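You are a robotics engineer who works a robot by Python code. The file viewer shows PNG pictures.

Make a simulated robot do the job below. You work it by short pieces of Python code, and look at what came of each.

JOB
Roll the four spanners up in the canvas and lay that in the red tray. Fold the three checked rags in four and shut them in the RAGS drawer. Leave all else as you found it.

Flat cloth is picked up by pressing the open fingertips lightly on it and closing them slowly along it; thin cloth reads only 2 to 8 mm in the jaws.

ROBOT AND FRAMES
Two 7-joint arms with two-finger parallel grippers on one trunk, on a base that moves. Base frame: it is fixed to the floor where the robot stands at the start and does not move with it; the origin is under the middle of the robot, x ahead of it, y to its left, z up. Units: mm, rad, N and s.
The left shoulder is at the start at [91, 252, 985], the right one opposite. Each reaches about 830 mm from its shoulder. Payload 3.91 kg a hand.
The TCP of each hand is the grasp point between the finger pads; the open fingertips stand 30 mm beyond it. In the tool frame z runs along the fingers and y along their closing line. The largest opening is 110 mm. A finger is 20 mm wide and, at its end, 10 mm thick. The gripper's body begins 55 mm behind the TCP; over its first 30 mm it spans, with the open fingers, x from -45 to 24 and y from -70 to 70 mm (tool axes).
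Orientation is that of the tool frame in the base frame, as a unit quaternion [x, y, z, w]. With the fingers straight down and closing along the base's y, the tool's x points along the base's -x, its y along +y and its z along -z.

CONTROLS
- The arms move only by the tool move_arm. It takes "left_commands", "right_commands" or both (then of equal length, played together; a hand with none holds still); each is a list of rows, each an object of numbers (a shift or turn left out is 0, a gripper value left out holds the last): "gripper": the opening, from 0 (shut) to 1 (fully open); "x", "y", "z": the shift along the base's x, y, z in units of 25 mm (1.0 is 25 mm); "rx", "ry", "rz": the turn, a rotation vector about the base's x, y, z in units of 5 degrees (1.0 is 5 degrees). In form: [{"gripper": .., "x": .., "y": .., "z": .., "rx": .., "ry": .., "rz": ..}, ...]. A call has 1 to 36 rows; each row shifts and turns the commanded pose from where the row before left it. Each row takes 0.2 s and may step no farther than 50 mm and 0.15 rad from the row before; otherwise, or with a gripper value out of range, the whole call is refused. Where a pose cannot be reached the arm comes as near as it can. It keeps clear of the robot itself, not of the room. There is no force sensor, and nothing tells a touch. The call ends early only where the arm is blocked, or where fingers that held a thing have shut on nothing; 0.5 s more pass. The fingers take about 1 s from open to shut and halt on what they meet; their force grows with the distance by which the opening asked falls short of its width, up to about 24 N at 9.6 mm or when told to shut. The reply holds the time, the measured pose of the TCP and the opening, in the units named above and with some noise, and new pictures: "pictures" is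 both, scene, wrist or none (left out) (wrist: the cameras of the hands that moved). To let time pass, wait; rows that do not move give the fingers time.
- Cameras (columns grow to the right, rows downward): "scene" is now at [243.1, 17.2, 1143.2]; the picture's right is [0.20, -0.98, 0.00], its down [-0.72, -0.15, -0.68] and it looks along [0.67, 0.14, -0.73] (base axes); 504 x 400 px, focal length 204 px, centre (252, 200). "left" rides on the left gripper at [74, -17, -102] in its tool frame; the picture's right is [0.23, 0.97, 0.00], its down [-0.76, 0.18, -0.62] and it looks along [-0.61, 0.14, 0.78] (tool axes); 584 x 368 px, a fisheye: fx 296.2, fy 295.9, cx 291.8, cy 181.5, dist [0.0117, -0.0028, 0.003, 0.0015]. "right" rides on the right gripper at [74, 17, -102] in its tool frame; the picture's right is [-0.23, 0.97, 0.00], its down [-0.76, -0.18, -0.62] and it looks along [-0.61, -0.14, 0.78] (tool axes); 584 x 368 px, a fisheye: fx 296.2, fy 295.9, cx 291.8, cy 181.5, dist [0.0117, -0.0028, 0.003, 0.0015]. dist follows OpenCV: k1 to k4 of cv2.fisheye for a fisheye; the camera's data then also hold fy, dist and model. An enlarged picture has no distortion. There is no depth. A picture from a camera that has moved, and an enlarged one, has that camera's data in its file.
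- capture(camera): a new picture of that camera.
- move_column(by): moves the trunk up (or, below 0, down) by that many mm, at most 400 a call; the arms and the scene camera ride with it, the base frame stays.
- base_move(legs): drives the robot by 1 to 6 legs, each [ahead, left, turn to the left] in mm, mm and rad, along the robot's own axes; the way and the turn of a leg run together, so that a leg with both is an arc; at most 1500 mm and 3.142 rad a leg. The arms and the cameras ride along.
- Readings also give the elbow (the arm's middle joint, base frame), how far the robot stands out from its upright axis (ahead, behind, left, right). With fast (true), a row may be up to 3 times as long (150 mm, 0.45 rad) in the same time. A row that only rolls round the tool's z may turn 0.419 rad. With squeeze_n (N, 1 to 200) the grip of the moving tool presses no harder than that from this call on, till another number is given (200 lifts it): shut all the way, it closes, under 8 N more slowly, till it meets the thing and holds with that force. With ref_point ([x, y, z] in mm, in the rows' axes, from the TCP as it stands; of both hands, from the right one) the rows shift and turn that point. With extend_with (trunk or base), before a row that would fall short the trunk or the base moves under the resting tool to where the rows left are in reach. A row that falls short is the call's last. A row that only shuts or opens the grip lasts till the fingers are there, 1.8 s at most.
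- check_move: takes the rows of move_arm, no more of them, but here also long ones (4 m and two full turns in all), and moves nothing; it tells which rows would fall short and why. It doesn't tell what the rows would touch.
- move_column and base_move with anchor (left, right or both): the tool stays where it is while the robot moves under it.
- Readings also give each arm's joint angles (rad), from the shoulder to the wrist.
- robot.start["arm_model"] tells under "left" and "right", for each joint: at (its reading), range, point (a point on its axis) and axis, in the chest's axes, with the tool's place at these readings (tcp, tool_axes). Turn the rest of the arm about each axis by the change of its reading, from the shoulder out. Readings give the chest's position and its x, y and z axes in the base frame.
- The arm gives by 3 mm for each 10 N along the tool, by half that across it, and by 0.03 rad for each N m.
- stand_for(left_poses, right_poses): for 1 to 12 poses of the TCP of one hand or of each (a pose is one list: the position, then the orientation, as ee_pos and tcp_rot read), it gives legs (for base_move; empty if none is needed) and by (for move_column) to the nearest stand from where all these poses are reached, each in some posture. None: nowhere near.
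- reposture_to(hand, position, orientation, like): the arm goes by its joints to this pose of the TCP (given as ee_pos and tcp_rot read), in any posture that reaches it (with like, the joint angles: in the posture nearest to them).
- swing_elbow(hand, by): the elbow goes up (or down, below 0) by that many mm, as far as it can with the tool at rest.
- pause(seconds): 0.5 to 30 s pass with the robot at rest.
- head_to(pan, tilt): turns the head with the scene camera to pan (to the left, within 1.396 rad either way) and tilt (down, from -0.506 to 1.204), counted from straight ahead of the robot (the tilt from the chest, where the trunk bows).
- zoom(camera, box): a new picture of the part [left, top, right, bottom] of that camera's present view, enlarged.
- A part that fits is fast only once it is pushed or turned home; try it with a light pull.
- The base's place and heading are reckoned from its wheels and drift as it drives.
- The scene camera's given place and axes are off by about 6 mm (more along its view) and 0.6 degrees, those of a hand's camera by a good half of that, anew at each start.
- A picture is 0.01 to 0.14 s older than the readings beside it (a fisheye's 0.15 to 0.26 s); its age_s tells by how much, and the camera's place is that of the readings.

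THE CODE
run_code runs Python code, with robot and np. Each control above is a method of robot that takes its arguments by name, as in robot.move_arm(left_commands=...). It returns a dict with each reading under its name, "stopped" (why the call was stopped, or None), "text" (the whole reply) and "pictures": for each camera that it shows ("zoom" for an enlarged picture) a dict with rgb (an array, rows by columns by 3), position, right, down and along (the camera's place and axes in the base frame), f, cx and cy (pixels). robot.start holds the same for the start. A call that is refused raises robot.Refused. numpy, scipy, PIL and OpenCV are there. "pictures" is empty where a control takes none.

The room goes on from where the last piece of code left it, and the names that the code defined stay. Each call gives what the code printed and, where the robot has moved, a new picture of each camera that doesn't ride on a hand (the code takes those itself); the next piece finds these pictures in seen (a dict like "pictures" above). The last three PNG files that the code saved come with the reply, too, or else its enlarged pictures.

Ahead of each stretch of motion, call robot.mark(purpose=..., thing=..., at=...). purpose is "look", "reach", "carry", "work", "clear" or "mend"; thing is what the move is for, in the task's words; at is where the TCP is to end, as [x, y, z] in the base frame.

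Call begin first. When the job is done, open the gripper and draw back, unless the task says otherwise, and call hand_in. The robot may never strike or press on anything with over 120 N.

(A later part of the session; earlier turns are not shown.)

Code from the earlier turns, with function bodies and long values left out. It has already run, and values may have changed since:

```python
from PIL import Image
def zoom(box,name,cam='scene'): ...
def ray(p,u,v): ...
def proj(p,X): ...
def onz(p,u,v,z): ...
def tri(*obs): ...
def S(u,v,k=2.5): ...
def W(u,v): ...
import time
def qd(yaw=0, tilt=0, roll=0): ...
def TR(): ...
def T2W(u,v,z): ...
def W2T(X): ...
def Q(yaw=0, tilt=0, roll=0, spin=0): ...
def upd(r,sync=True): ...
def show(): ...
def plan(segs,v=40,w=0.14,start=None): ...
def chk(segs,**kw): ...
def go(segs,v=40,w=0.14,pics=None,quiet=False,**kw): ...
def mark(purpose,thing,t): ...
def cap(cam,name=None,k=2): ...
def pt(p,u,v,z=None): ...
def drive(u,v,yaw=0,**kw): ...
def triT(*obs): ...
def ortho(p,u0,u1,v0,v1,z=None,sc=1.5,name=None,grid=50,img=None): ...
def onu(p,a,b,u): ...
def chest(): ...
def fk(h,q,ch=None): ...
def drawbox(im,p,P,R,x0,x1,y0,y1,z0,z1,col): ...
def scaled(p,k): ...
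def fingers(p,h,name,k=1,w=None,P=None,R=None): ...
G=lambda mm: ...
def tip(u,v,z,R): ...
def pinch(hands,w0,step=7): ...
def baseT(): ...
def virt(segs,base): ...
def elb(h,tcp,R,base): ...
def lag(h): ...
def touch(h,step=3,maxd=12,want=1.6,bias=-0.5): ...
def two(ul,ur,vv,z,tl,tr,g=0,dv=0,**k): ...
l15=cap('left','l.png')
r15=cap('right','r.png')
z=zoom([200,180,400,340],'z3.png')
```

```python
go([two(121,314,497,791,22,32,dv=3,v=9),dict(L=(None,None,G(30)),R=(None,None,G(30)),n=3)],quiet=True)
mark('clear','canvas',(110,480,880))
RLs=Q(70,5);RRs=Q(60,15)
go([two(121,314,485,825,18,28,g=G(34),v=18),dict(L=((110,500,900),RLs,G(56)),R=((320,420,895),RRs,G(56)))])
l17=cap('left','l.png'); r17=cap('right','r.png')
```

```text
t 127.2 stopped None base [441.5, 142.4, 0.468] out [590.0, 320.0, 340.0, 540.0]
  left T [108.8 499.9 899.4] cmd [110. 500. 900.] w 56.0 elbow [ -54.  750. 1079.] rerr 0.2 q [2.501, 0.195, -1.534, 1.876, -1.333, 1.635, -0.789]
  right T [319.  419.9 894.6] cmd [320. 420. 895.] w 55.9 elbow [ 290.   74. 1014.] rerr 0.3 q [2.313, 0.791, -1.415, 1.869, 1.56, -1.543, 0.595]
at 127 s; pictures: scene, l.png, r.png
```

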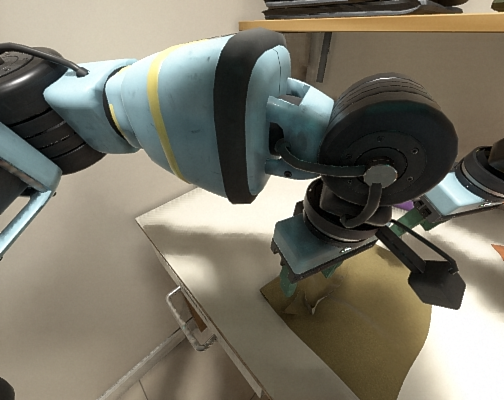

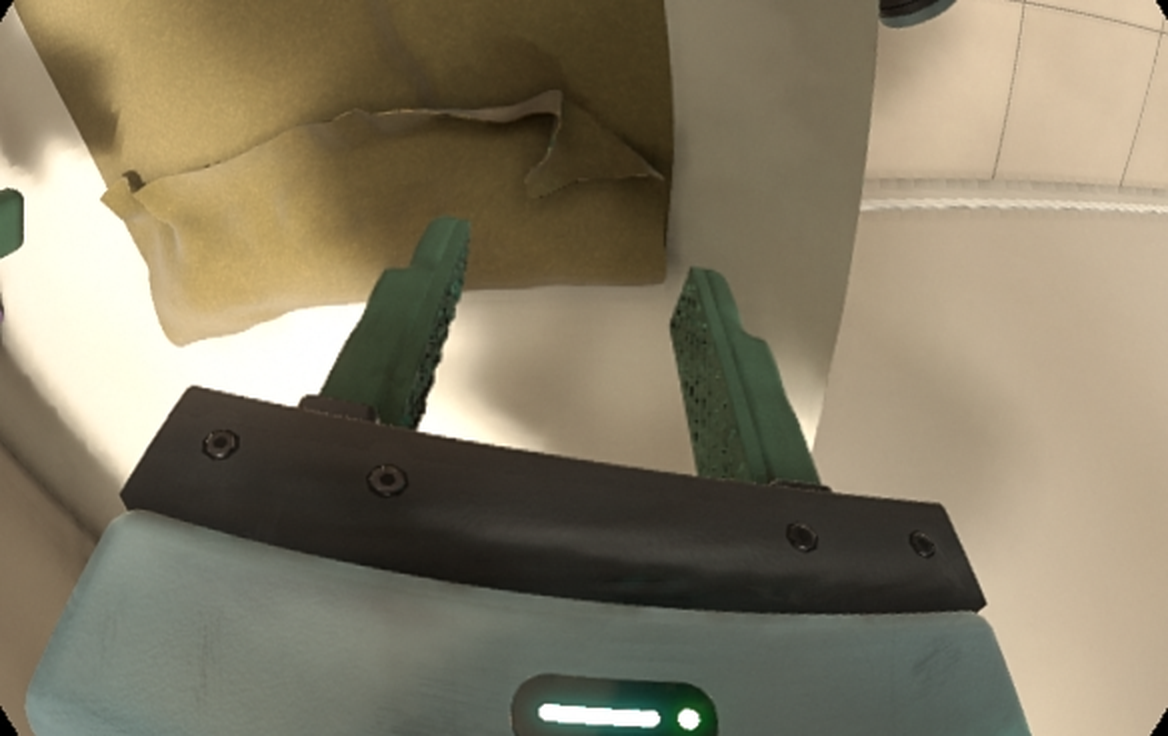

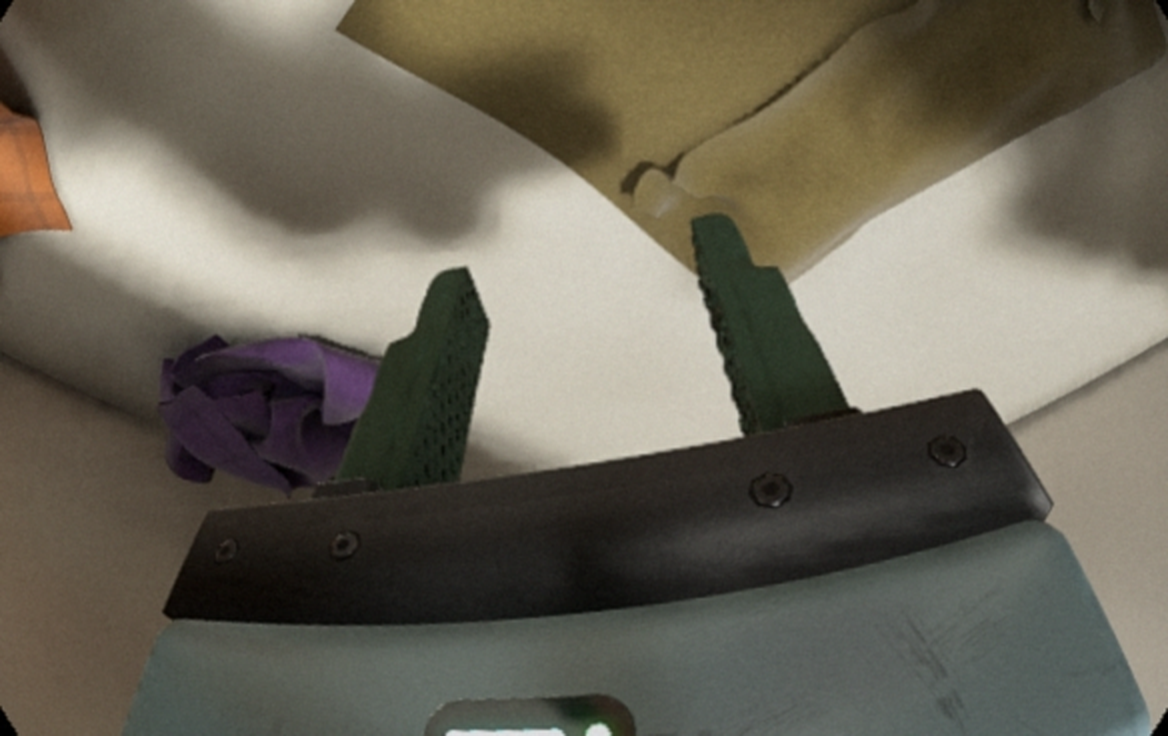

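```python
s7=seen['scene']
a=ortho(l17,40,400,300,640,z=781,sc=1.8,grid=25); b=ortho(r17,40,400,300,640,z=781,sc=1.8,grid=25)
Image.fromarray(np.hstack([a,b])).save('o1.png')
print('corner far',pt(r17,*W(336,29),780),'near',pt(s7,398,398,780))
print('wheel',pt(l17,*W(915,26),0),pt(l17,*W(915,26),80),pt(l17,*W(880,20),80),pt(l17,*W(955,2),80))
def ok(segs):
    rows,cur=plan(segs,v=1000,w=1.0)
    r=robot.check_move(**{h+'_commands':rows[h] for h in rows}); return r['text']
for base in [(-249,290,31.7),(-280,290,20),(-250,270,15),(-290,330,20),(-250,300,20)]:
  for nm,(L0,R0,L1,R1) in {'v':(Q(0,-10),Q(0,0),Q(0,-10),Q(15,25)),'v20':(Q(0,-25),Q(10,0),Q(0,-10),Q(25,25)),'diag':(Q(-45,20),Q(45,0),Q(-45,10),Q(45,25)),'u':(Q(90,-28),Q(90,0),Q(90,10),Q(90,20))}.items():
    segs=[dict(L=(tip(95,440,850,L0),L0,None),R=(tip(335,400,850,R0),R0,None)),dict(L=(tip(90,372,782,L0),L0,None),R=(tip(345,372,782,R0),R0,None)),dict(L=(tip(90,520,900,L0),L0,None),R=(tip(345,520,900,R1),R1,None)),dict(L=(tip(90,650,790,L1),L1,None),R=(tip(345,650,790,R1),R1,None))]
    print(base,nm,elb('left',tip(90,650,790,L1),L1,base),ok(virt(segs,base))[:150])
```

```text
corner far [352.4 343.8 780. ] near [114.  333.8 780. ]
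wheel [-434.1  610.     0. ] [-391.4  594.4   80. ] [-327.4  589.    80. ] [-462.6  546.3   80. ]
(-249, 290, 31.7) v (444, array([-121.,  832.])) every row is in reach
(-249, 290, 31.7) v20 (444, array([-121.,  832.])) every row is in reach
(-249, 290, 31.7) diag (388, array([-183.,  864.])) left hand would fall short: row 6 (row 6: joint 7 at its end (1 is at the shoulder); short by 72.0 mm and 0.07 rad; another posture of the arm reaches
(-249, 290, 31.7) u (399, array([-124.,  834.])) every row is in reach
(-280, 290, 20) v (420, array([-111.,  845.])) right hand would fall short: row 5 (row 5: the arm would meet the robot's body; short by 64.0 mm and 0.0 rad; no clear posture reaches the last pose f
(-280, 290, 20) v20 (420, array([-111.,  845.])) right hand would fall short: row 5 (row 5: the arm would meet the robot's body; short by 43.0 mm and 0.0 rad; no clear posture reaches the last pose f
(-280, 290, 20) diag (364, array([-174.,  875.])) left hand would fall short: row 5 (row 5: joint 7 at its end (1 is at the shoulder); short by 49.0 mm and 0.035 rad; another posture of the arm reache
(-280, 290, 20) u (375, array([-111.,  846.])) right hand would fall short: row 4 (row 4: the arm would meet the robot's body; short by 58.0 mm and 0.0 rad; no clear posture reaches the last pose f
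(-250, 270, 15) v (374, array([-108.,  849.])) right hand would fall short: row 4 (row 4: the arm would meet the robot's body; short by 145.0 mm and 0.0 rad; no clear posture reaches the last pose 
(-250, 270, 15) v20 (374, array([-108.,  849.])) right hand would fall short: row 5 (row 5: the arm would meet the robot's body; short by 120.0 mm and 0.0 rad; no clear posture reaches the last pose 
(-250, 270, 15) diag (323, array([-180.,  868.])) left hand would fall short: row 5 (row 5: joint 7 at its end (1 is at the shoulder); short by 50.0 mm and 0.035 rad; another posture of the arm reache
(-250, 270, 15) u (327, array([-108.,  849.])) right hand would fall short: row 4 (row 4: the arm would meet the robot's body; short by 116.0 mm and 0.0 rad; no clear posture reaches the last pose 
(-290, 330, 20) v (423, array([-92., 866.])) right hand would fall short: row 5 (row 5: the arm would meet the robot's body; short by 9.0 mm and 0.0 rad; no clear posture reaches the last pose fr
(-290, 330, 20) v20 (423, array([-92., 866.])) every row is in reach
(-290, 330, 20) diag (363, array([-150.,  901.])) every row is in reach
(-290, 330, 20) u (382, array([-88., 864.])) right hand would fall short: row 4 (row 4: the arm would meet the robot's body; short by 13.0 mm and 0.0 rad; the last pose is in reach with the trunk
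(-250, 300, 20) v (388, array([-95., 863.])) right hand would fall short: row 5 (row 5: the arm would meet the robot's body; short by 37.0 mm and 0.0 rad; no clear posture reaches the last pose f
(-250, 300, 20) v20 (388, array([-95., 863.])) right hand would fall short: row 5 (row 5: the arm would meet the robot's body; short by 15.0 mm and 0.0 rad; no clear posture reaches the last pose f
(-250, 300, 20) diag (333, array([-161.,  890.])) left hand would fall short: row 5 (row 5: joint 7 at its end (1 is at the shoulder); short by 11.0 mm and 0.035 rad; another posture of the arm reache
(-250, 300, 20) u (344, array([-91., 862.])) right hand would fall short: row 4 (row 4: the arm would meet the robot's body; short by 13.0 mm and 0.0 rad; no clear posture reaches the last pose f
at 127 s; pictures: scene, o1.png
```

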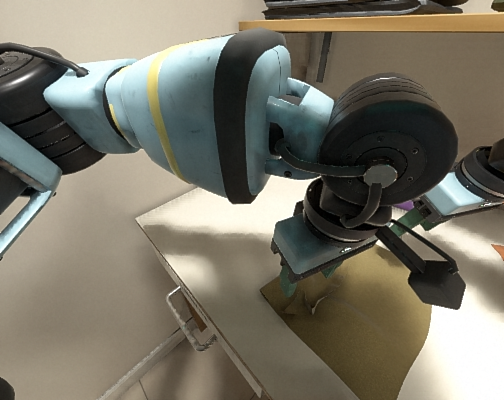

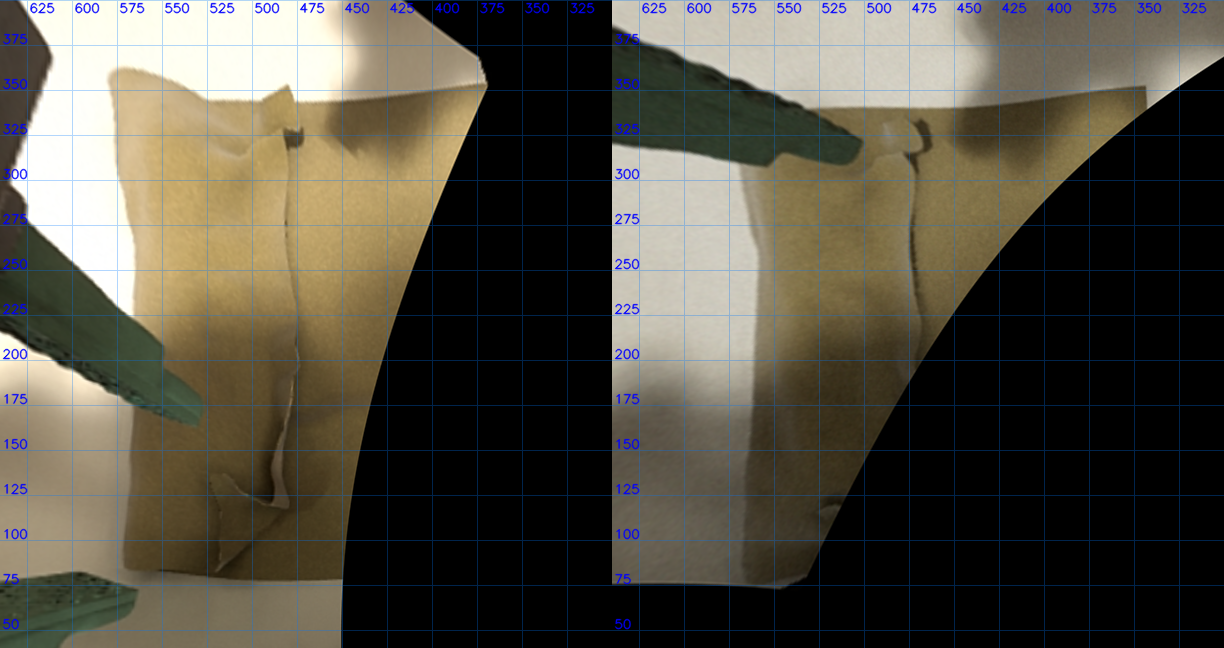

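```python
L0=Q(0,-8);R0=Q(0,0)
mark('reach','canvas corners',tip(88,375,782,L0))
segs=[dict(L=(tip(92,378,825,L0),L0,G(56)),R=(tip(338,380,825,R0),R0,G(56)))]
chk(segs+[dict(L=(tip(86,372,782,L0),L0,G(56)),R=(tip(338,380,780,R0),R0,G(56)))])
go(segs)
l18=cap('left','l.png'); r18=cap('right','r.png')
a=ortho(l18,20,170,300,470,z=780,sc=3,grid=25); b=ortho(r18,260,410,300,470,z=780,sc=3,grid=25)
Image.fromarray(np.hstack([a,b])).save('o1.png')
```

```text
every row is in reach
t 129.6 stopped None base [441.5, 142.4, 0.468] out [600.0, 320.0, 310.0, 540.0]
  left T [ 95.5 377.9 854.4] cmd [ 96.2 378.  854.7] w 56.0 elbow [   7.  664. 1022.] rerr 0.2 q [2.321, -0.12, -1.487, 1.712, -1.318, 1.663, -1.848]
  right T [336.9 379.9 855. ] cmd [338. 380. 855.] w 55.9 elbow [ 291.   77. 1004.] rerr 0.2 q [2.279, 0.784, -1.484, 1.737, 1.644, -1.696, 1.515]
at 130 s; pictures: scene, l.png, r.png, o1.png
```

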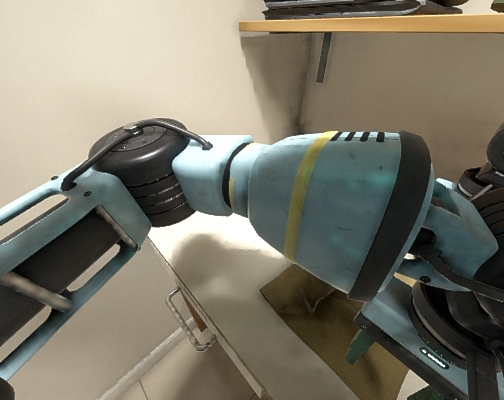

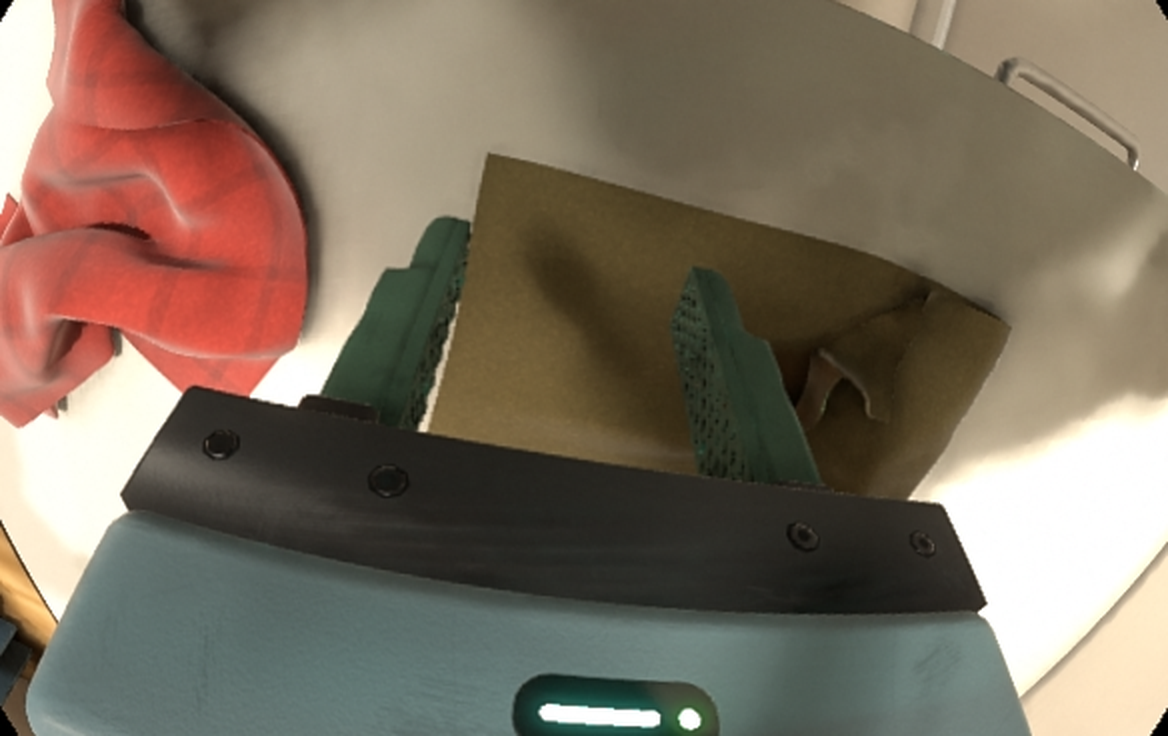

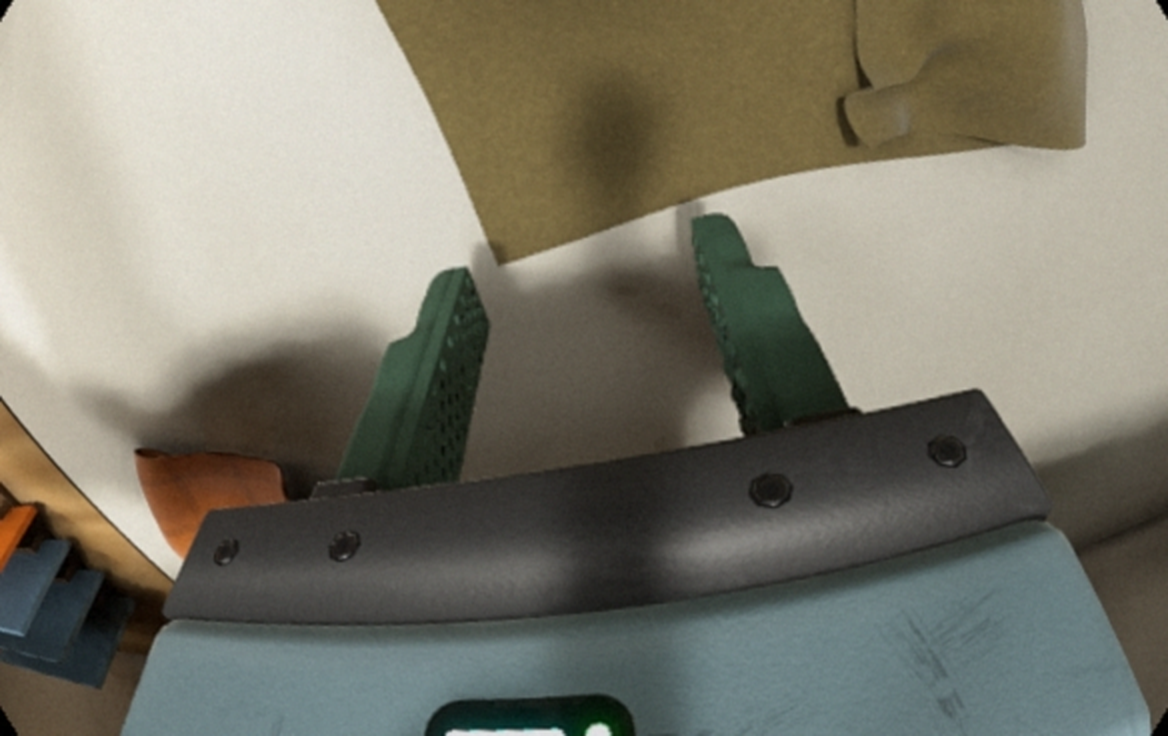

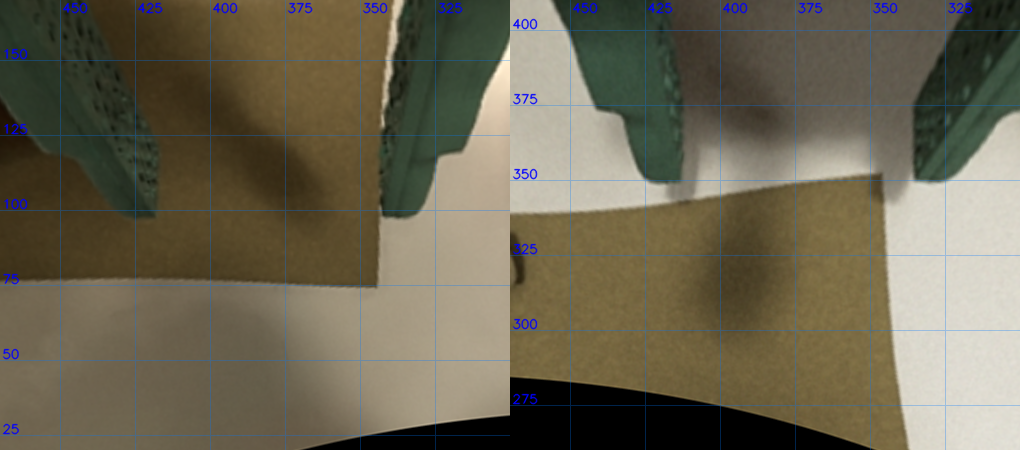

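```python
go([dict(L=(tip(87,380,792,L0),L0,None),R=(tip(337,382,789,R0),R0,None),v=16),dict(L=(tip(87,380,780.8,L0),L0,None),R=(tip(337,382,777,R0),R0,None),v=5)],quiet=True)
touch('left');touch('right')
pinch('LR',56)
za=zoom([170,40,410,230],'z1.png','left');zb=zoom([170,40,410,230],'z2.png','right')
```

```text
left lowered 0 lag 1.3 at [ 89.9 379.8 811.8]
right lowered 0 lag 2.1 at [335.6 381.8 809.1]
pinch [('L', array([ 89.9, 380. , 811.8]), 2.1), ('R', array([335.1, 382. , 809. ]), 2.1)] 148.9
at 149 s; pictures: scene, z1.png, z2.png
```

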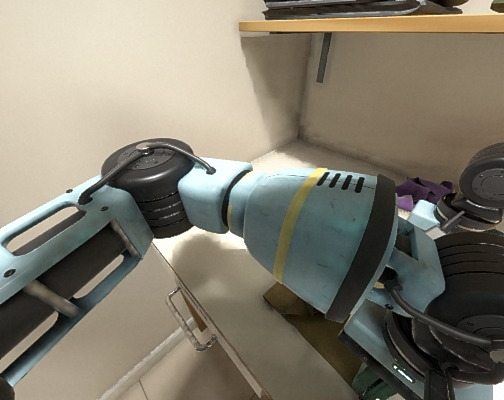

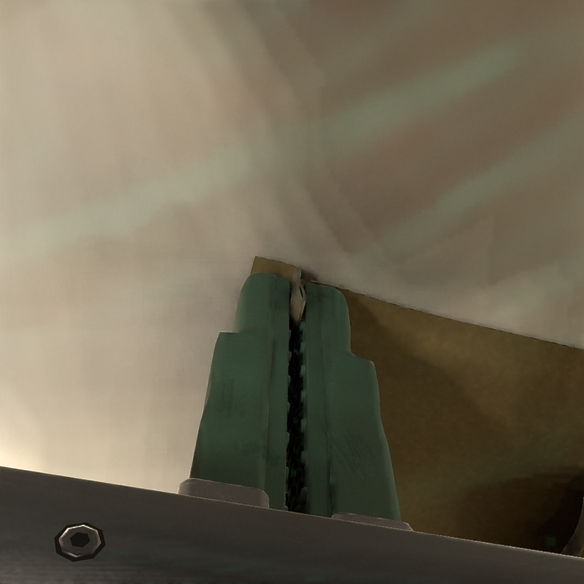

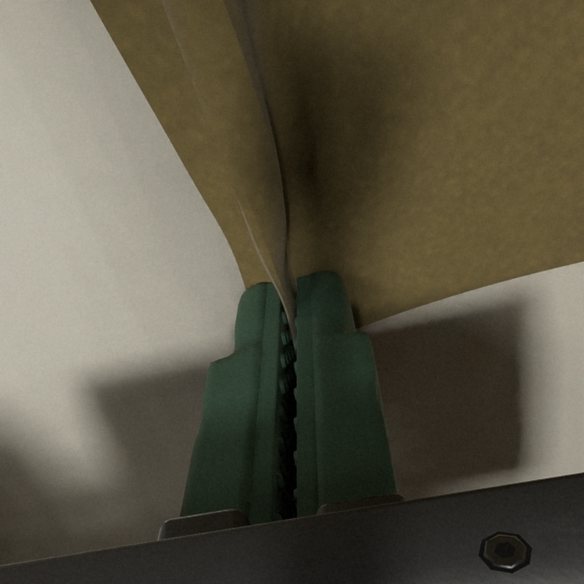

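```python
def two2(vv,z,RL,RR,ul=87,ur=337,g=0,**k): return dict(L=(tip(ul,vv,z,RL),RL,g),R=(tip(ur,vv+2,z-2.5,RR),RR,g),**k)
mark('work','canvas',(87,570,860))
segs=[two2(383,808,L0,Q(0,6),v=14),two2(412,858,L0,Q(3,16),v=30),two2(455,886,L0,Q(6,23),v=30),two2(505,892,L0,Q(9,25),v=30),two2(548,872,L0,Q(12,25),v=25),two2(575,838,L0,Q(12,25),v=22)]
chk(segs); go(segs)
l19=cap('left','l.png'); r19=cap('right','r.png')
```

```text
every row is in reach
t 152.0 stopped None base [441.5, 142.4, 0.468] out [660.0, 320.0, 410.0, 370.0]
  left T [ 89.9 574.6 867.5] cmd [ 91.2 575.  867.7] w 2.1 elbow [ -90.  803. 1027.] rerr 0.2 q [2.34, 0.393, -1.501, 1.871, -1.307, 1.731, -2.196]
  right T [322.9 574.3 862.5] cmd [324.6 574.4 862.7] w 2.1 elbow [ 267.  250. 1024.] rerr 0.1 q [2.335, 0.253, -1.597, 1.44, 1.253, -1.574, 1.527]
at 152 s; pictures: scene, l.png, r.png
```

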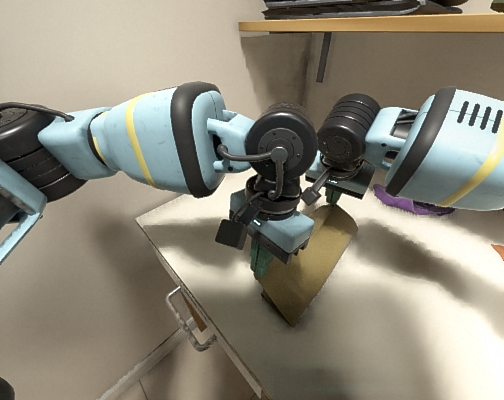

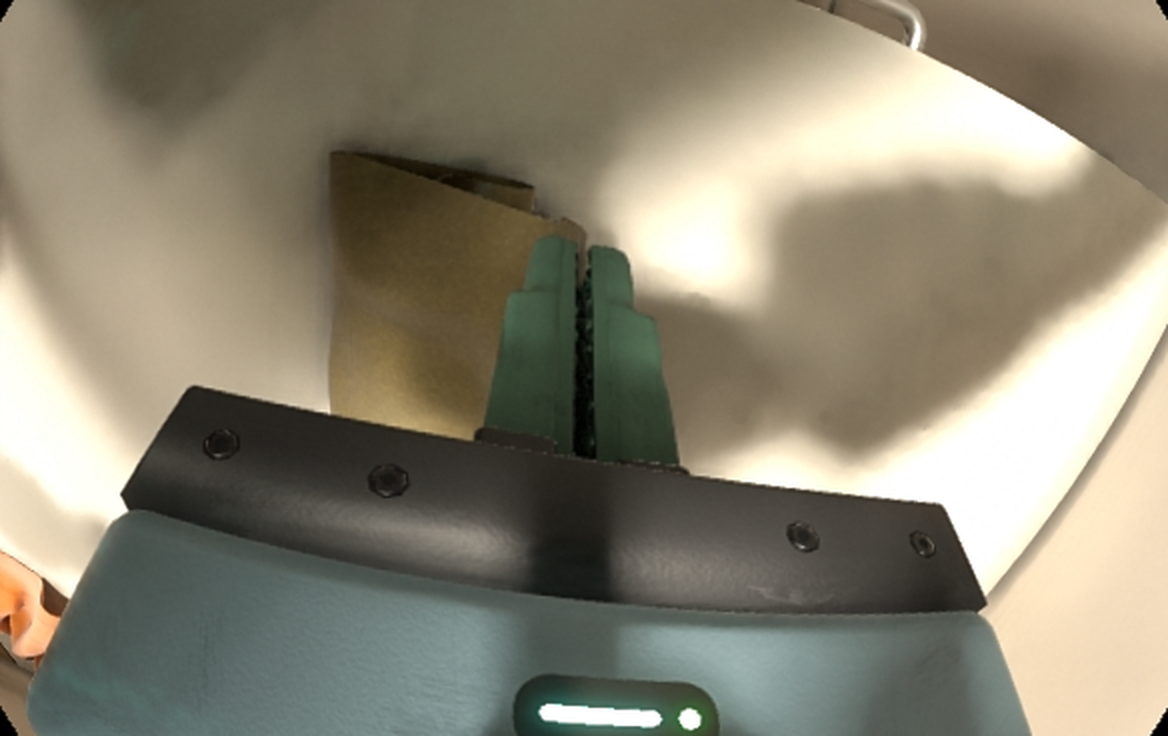

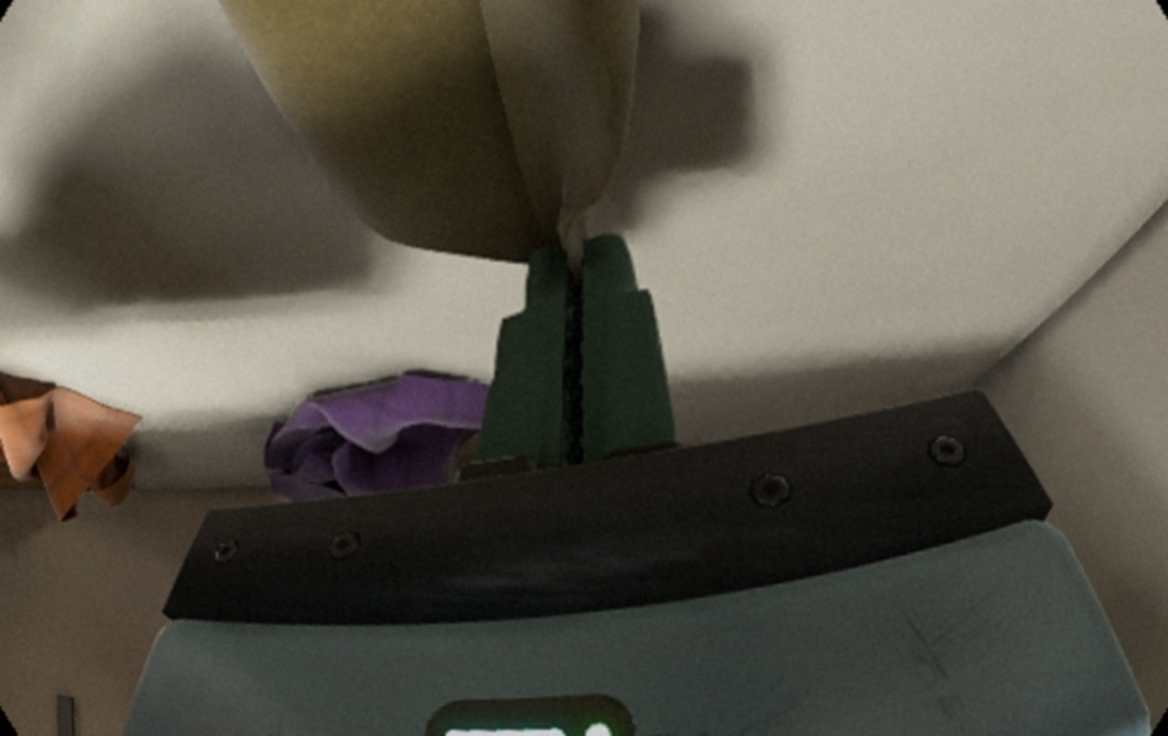

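```python
s8=seen['scene']
z=zoom([235,190,375,340],'z3.png')
print('right fold near',triT((s8,292,326),(l19,*W(332,152))),pt(l19,*W(332,152),785))
print('left fold near',triT((s8,262,293),(l19,*W(533,186))),pt(l19,*W(533,186),785))
print('right fold far',triT((s8,358,228),(r19,*W(385,238))))
za=zoom([140,50,320,170],'z1.png','left')
```

```text
right fold near (array([ 82.3, 483.5, 775.4]), [1.2, 1.2]) [ 78.7 487.3 785. ]
left fold near (array([ 83.9, 556.3, 776.9]), [2.9, 2.9]) [ 79.1 557.3 785. ]
right fold far (array([383.1, 505. , 771.7]), [3.3, 3.3])
at 152 s; pictures: z3.png, z1.png
```

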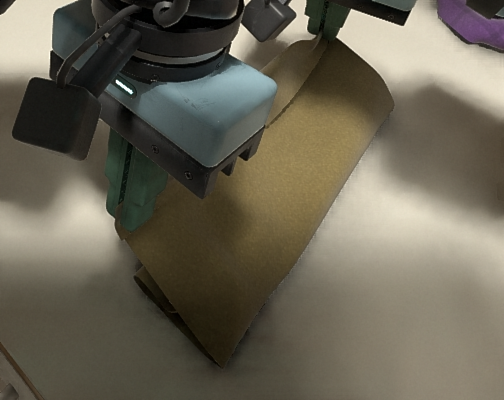

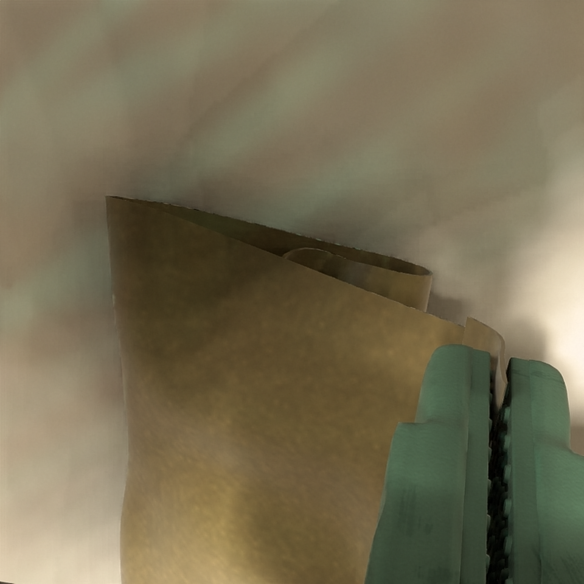

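```python
RRe=Q(12,25)
segs=[two2(597,815,L0,RRe,v=12),two2(606,797,L0,RRe,v=10)]
chk(segs); go(segs)
z=zoom([215,180,375,340],'z3.png')
za=zoom([100,30,340,190],'z1.png','left')
r20=cap('right','r.png')
```

```text
every row is in reach
t 153.9 stopped None base [441.5, 142.4, 0.468] out [680.0, 320.0, 430.0, 340.0]
  left T [ 90.1 605.6 827. ] cmd [ 91.2 606.  826.7] w 2.1 elbow [-106.  819. 1002.] rerr 0.2 q [2.267, 0.464, -1.543, 1.88, -1.4, 1.696, -2.272]
  right T [323.4 606.2 822. ] cmd [324.6 605.4 821.7] w 2.1 elbow [ 255.  281. 1000.] rerr 0.1 q [2.264, 0.155, -1.62, 1.302, 1.194, -1.513, 1.511]
at 155 s; pictures: scene, z3.png, z1.png, r.png
```

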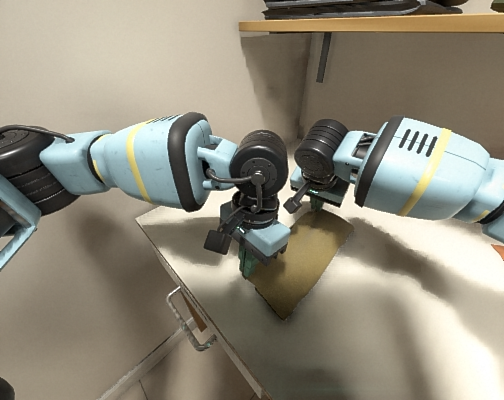

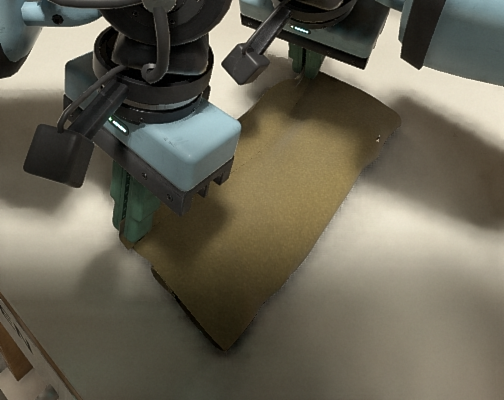

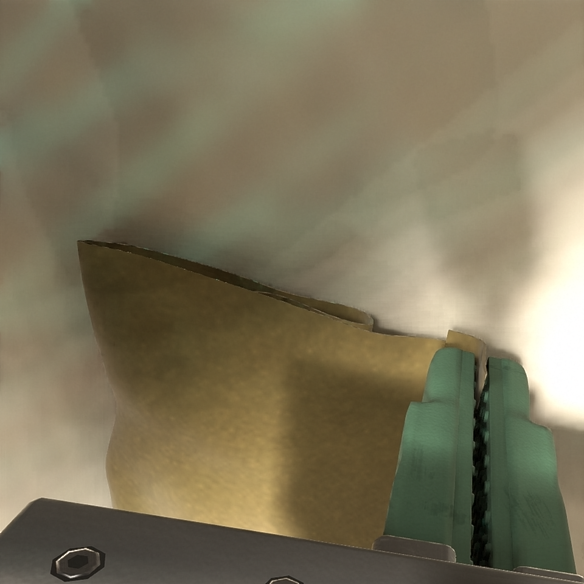

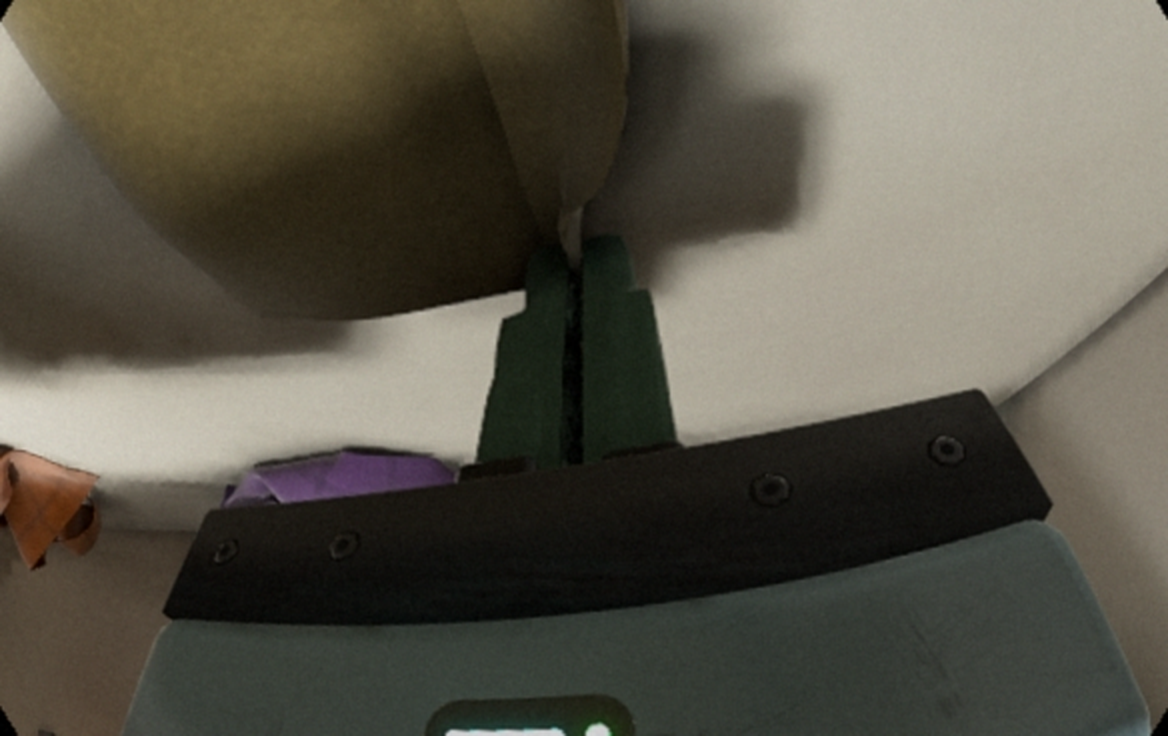

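```python
go([two2(609,789,L0,RRe,v=8),dict(L=(None,None,G(30)),R=(None,None,G(30)),n=3)],quiet=True)
mark('reach','canvas roll',(205,530,880))
RC=Q(0,27)
segs=[two2(611,830,L0,RRe,g=G(34),v=20),dict(L=((30,660,900),Q(10,0),G(56)),R=(tip(280,570,850,Q(6,26)),Q(6,26),G(70))),dict(L=((-20,690,930),Q(20,0),G(56)),R=(tip(218,530,850,RC),RC,G(90)))]
chk(segs+[dict(R=(tip(218,530,784,RC),RC,G(90)))])
print(elb('left',(-20,690,930),Q(20,0),baseT()),elb('left',(30,660,900),Q(20,0),baseT()))
```

```text
every row is in reach
(344, array([-247.,  881.])) (367, array([-190.,  866.]))
at 156 s; pictures: scene
```

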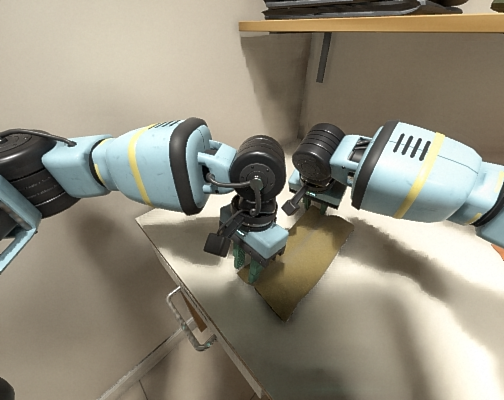

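```python
segs=[two2(611,830,L0,RRe,g=G(34),v=20),dict(L=((140,690,890),Q(10,0),G(56)),R=(tip(295,580,850,Q(6,26)),Q(6,26),G(70))),dict(L=((195,720,900),Q(20,0),G(56)),R=(tip(218,530,850,RC),RC,G(90)))]
chk(segs+[dict(R=(tip(218,530,784,RC),RC,G(90)))])
go(segs)
r21=cap('right','r.png')
z=zoom([215,180,375,340],'z3.png')
ortho(r21,40,400,420,680,z=795,sc=2.2,grid=25,name='o1.png');
```

```text
every row is in reach
t 158.4 stopped None base [441.5, 142.4, 0.468] out [660.0, 320.0, 430.0, 350.0]
  left T [193.8 719.9 899.9] cmd [195. 720. 900.] w 56.2 elbow [ -98.  808. 1039.] rerr 0.3 q [2.386, 0.419, -1.518, 1.351, -1.44, 1.726, -2.396]
  right T [203.3 530.4 876.9] cmd [204.4 530.  876.7] w 90.1 elbow [ 257.  256. 1062.] rerr 0.3 q [2.461, 0.223, -1.642, 1.824, 1.401, -1.747, 2.121]
at 158 s; pictures: scene, r.png, z3.png, o1.png
```

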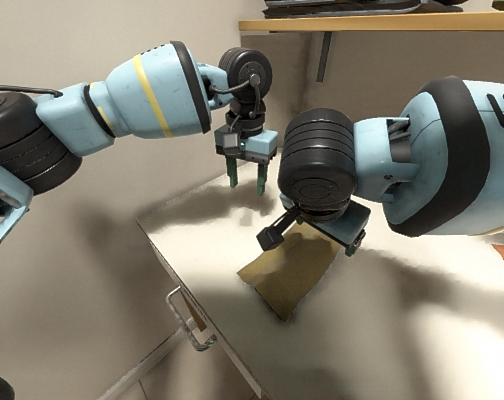

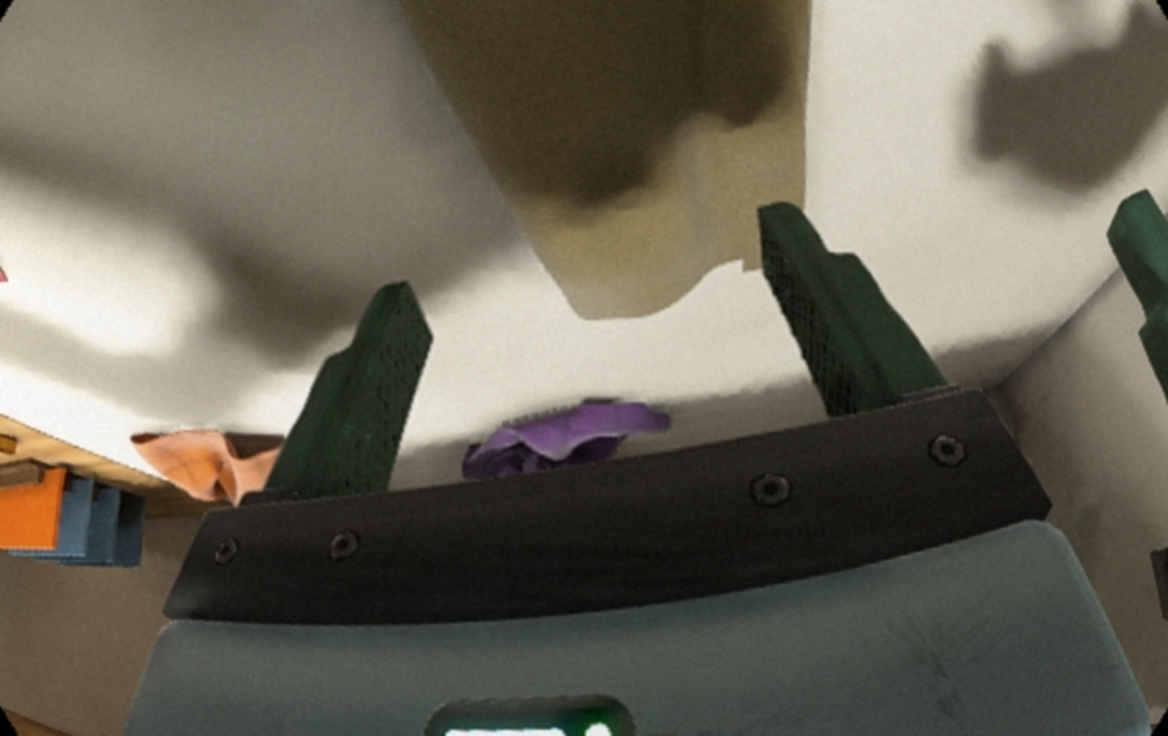

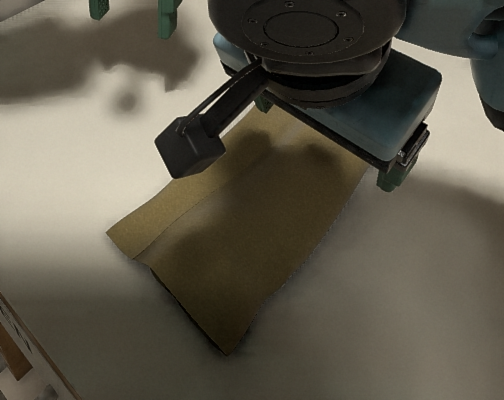

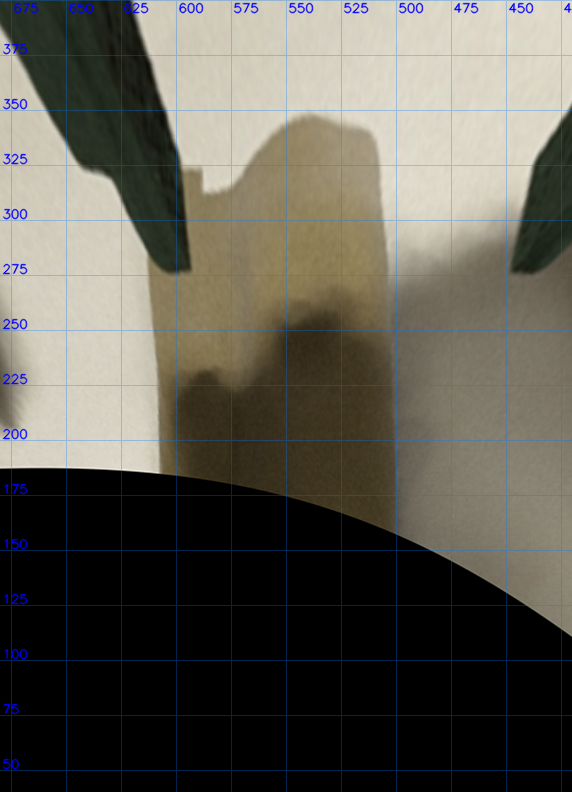

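```python
mark('reach','canvas roll',tip(221,535,784,RC))
go([dict(R=(tip(221,535,806,RC),RC,G(84)),v=18),dict(R=(tip(221,535,784,RC),RC,G(84)),v=8)],quiet=True); print(lag('right'))
go([dict(R=(None,None,G(40)),n=6),dict(R=(None,None,0))])
r21=cap('right','r.png')
z=zoom([215,180,375,340],'z3.png')
```

```text
-0.030195725650969507
t 168.4 stopped None base [441.5, 142.4, 0.468] out [650.0, 320.0, 430.0, 350.0]
  left T [193.5 719.9 899.6] cmd [195. 720. 900.] w 56.2 elbow [ -98.  808. 1039.] rerr 0.3 q [2.384, 0.421, -1.52, 1.354, -1.443, 1.723, -2.396]
  right T [206.2 535.7 811.1] cmd [207.4 535.  810.7] w 21.1 elbow [ 260.  265. 1027.] rerr 0.2 q [2.358, 0.204, -1.733, 1.813, 1.29, -1.669, 2.159]
at 168 s; pictures: scene, r.png, z3.png
```

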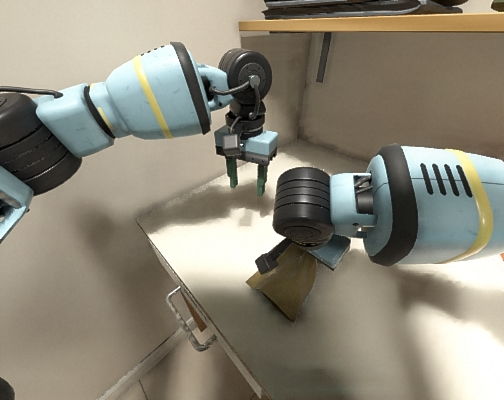

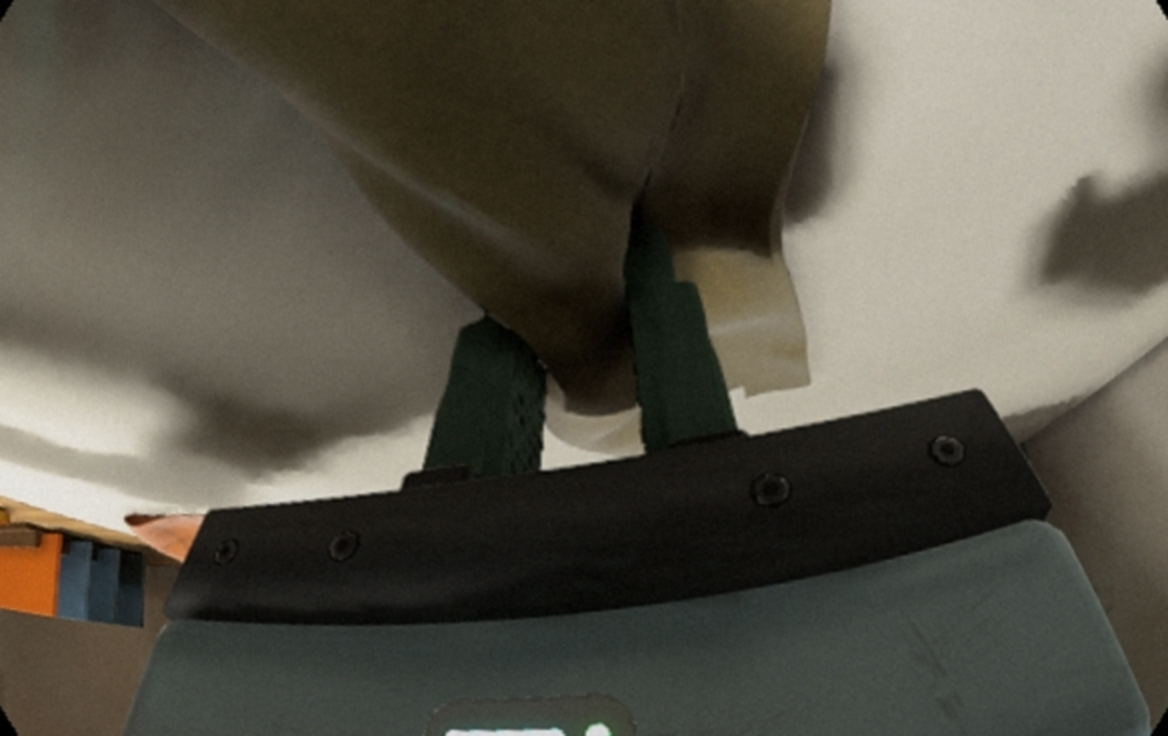

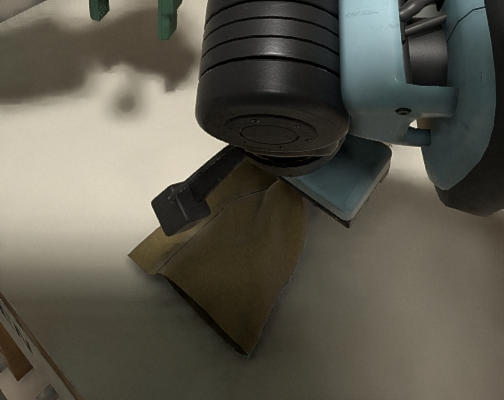

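```python
mark('work','canvas roll',tip(221,535,870,RC))
go([dict(R=(tip(221,535,800,RC),RC,0),v=8),dict(R=(tip(221,535,865,RC),RC,0),v=14)])
r22=cap('right','r.png'); l22=cap('left','l.png')
z=zoom([215,160,375,320],'z3.png')
```

```text
!! clock: 170.2
left_ee_pos: [919.3, 532.5, 898.7]
left_tcp_rot: [-0.133, 0.991, 0.001, 0.001]
left_gripper_width: 56.2
left_joint angles: [2.382, 0.421, -1.52, 1.354, -1.443, 1.721, -2.396]
left_elbow: [637.0, 645.9, 1038.8]
right_ee_pos: [916.2, 348.8, 890.9]
right_tcp_rot: [0.043, 0.972, -0.011, 0.232]
right_gripper_width: 0.1
right_joint angles: [2.473, 0.209, -1.625, 1.782, 1.419, -1.763, 2.087]
right_elbow: [940.0, 67.8, 1068.0]
right joints allow a turn about the tool's z of: [0.873, -5.061]
trunk travel left (down, up): [-242.0, 272.0]
robot x, y, heading: [441.5, 142.3, 0.468]
stands out: [650.0, 320.0, 430.0, 340.0]
chest position: [507.6, 176.1, 995.4]
chest axes: [[0.7159, 0.3628, -0.5965], [-0.4521, 0.8919, -0.0001], [0.532, 0.2698, 0.8026]]
head pan, tilt: [0.25, 0.7]
stopped in row 7 (right hand): the held thing left the tool; the commanded pose is now the measured one
t 170.2 stopped stopped in row 7 (right hand): the held thing left the tool; the commanded pose is now the measured one base [441.5, 142.3, 0.468] out [650.0, 320.0, 430.0, 340.0]
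  left T [193.2 719.8 898.7] cmd [193.2 719.8 898.7] w 56.2 elbow [ -98.  808. 1039.] rerr 0.0 q [2.382, 0.421, -1.52, 1.354, -1.443, 1.721, -2.396]
  right T [205.9 536.5 890.9] cmd [205.9 536.5 890.9] w 0.1 elbow [ 254.  259. 1068.] rerr 0.0 q [2.473, 0.209, -1.625, 1.782, 1.419, -1.763, 2.087]
at 170 s; pictures: scene, r.png, l.png, z3.png
```

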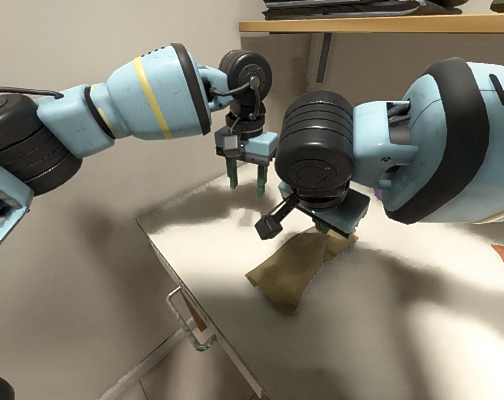

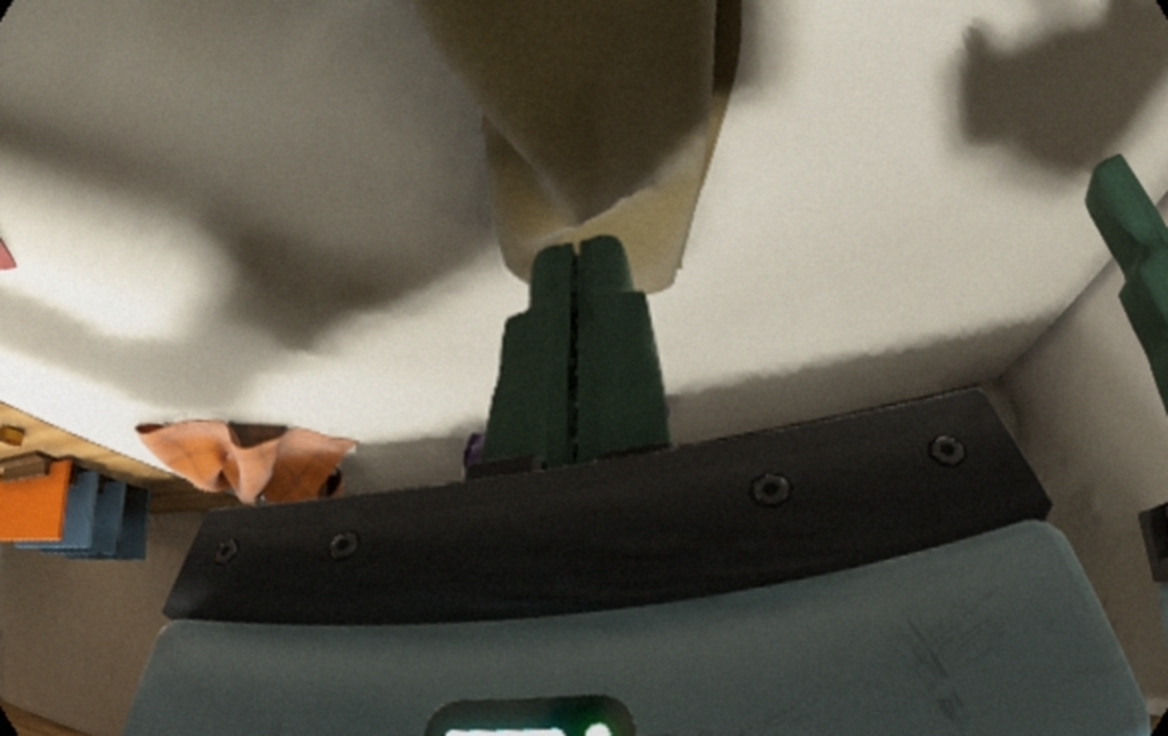

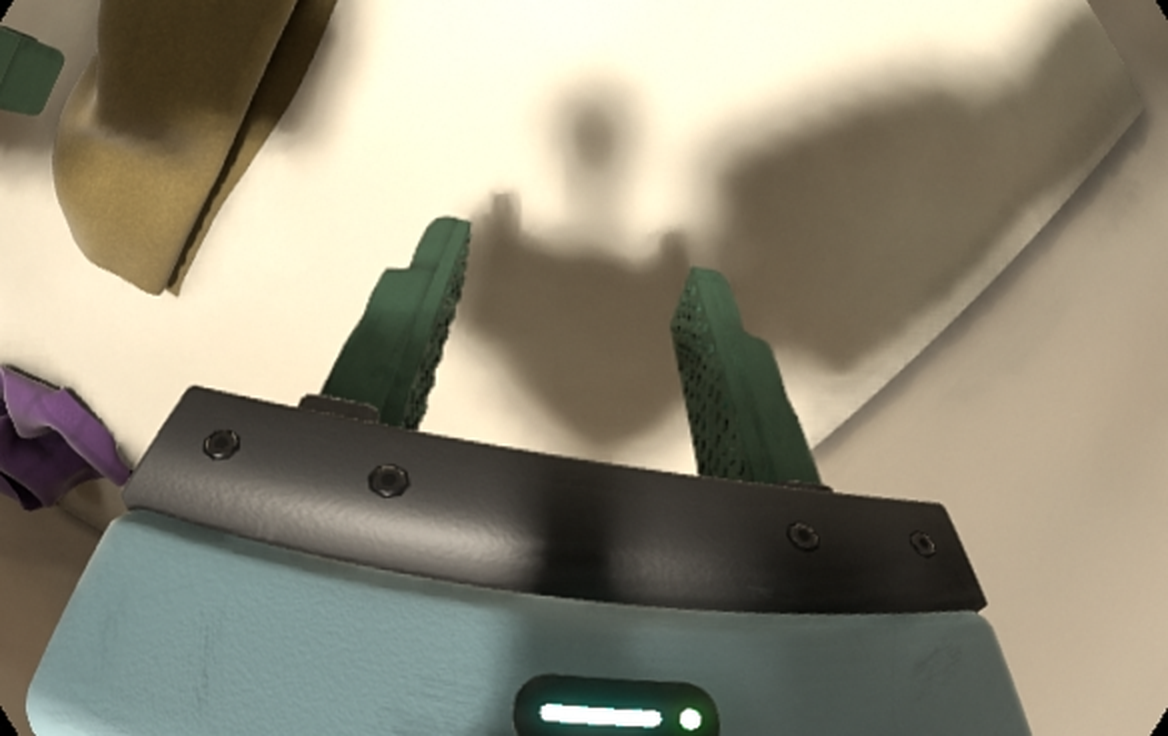

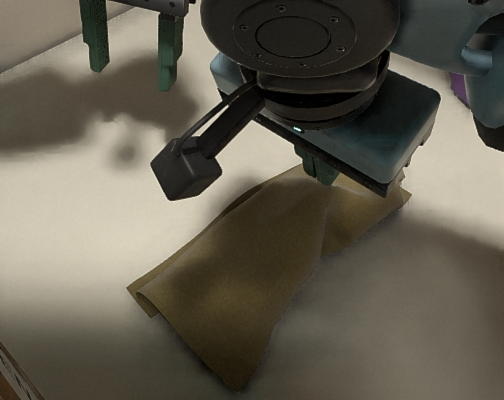

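```python
time.sleep(1.5)
z=zoom([225,200,375,330],'z3.png')
za=zoom([0,0,190,170],'z1.png','left')
zb=zoom([180,0,420,200],'z2.png','right')
```

```text
at 170 s; pictures: z3.png, z1.png, z2.png
```

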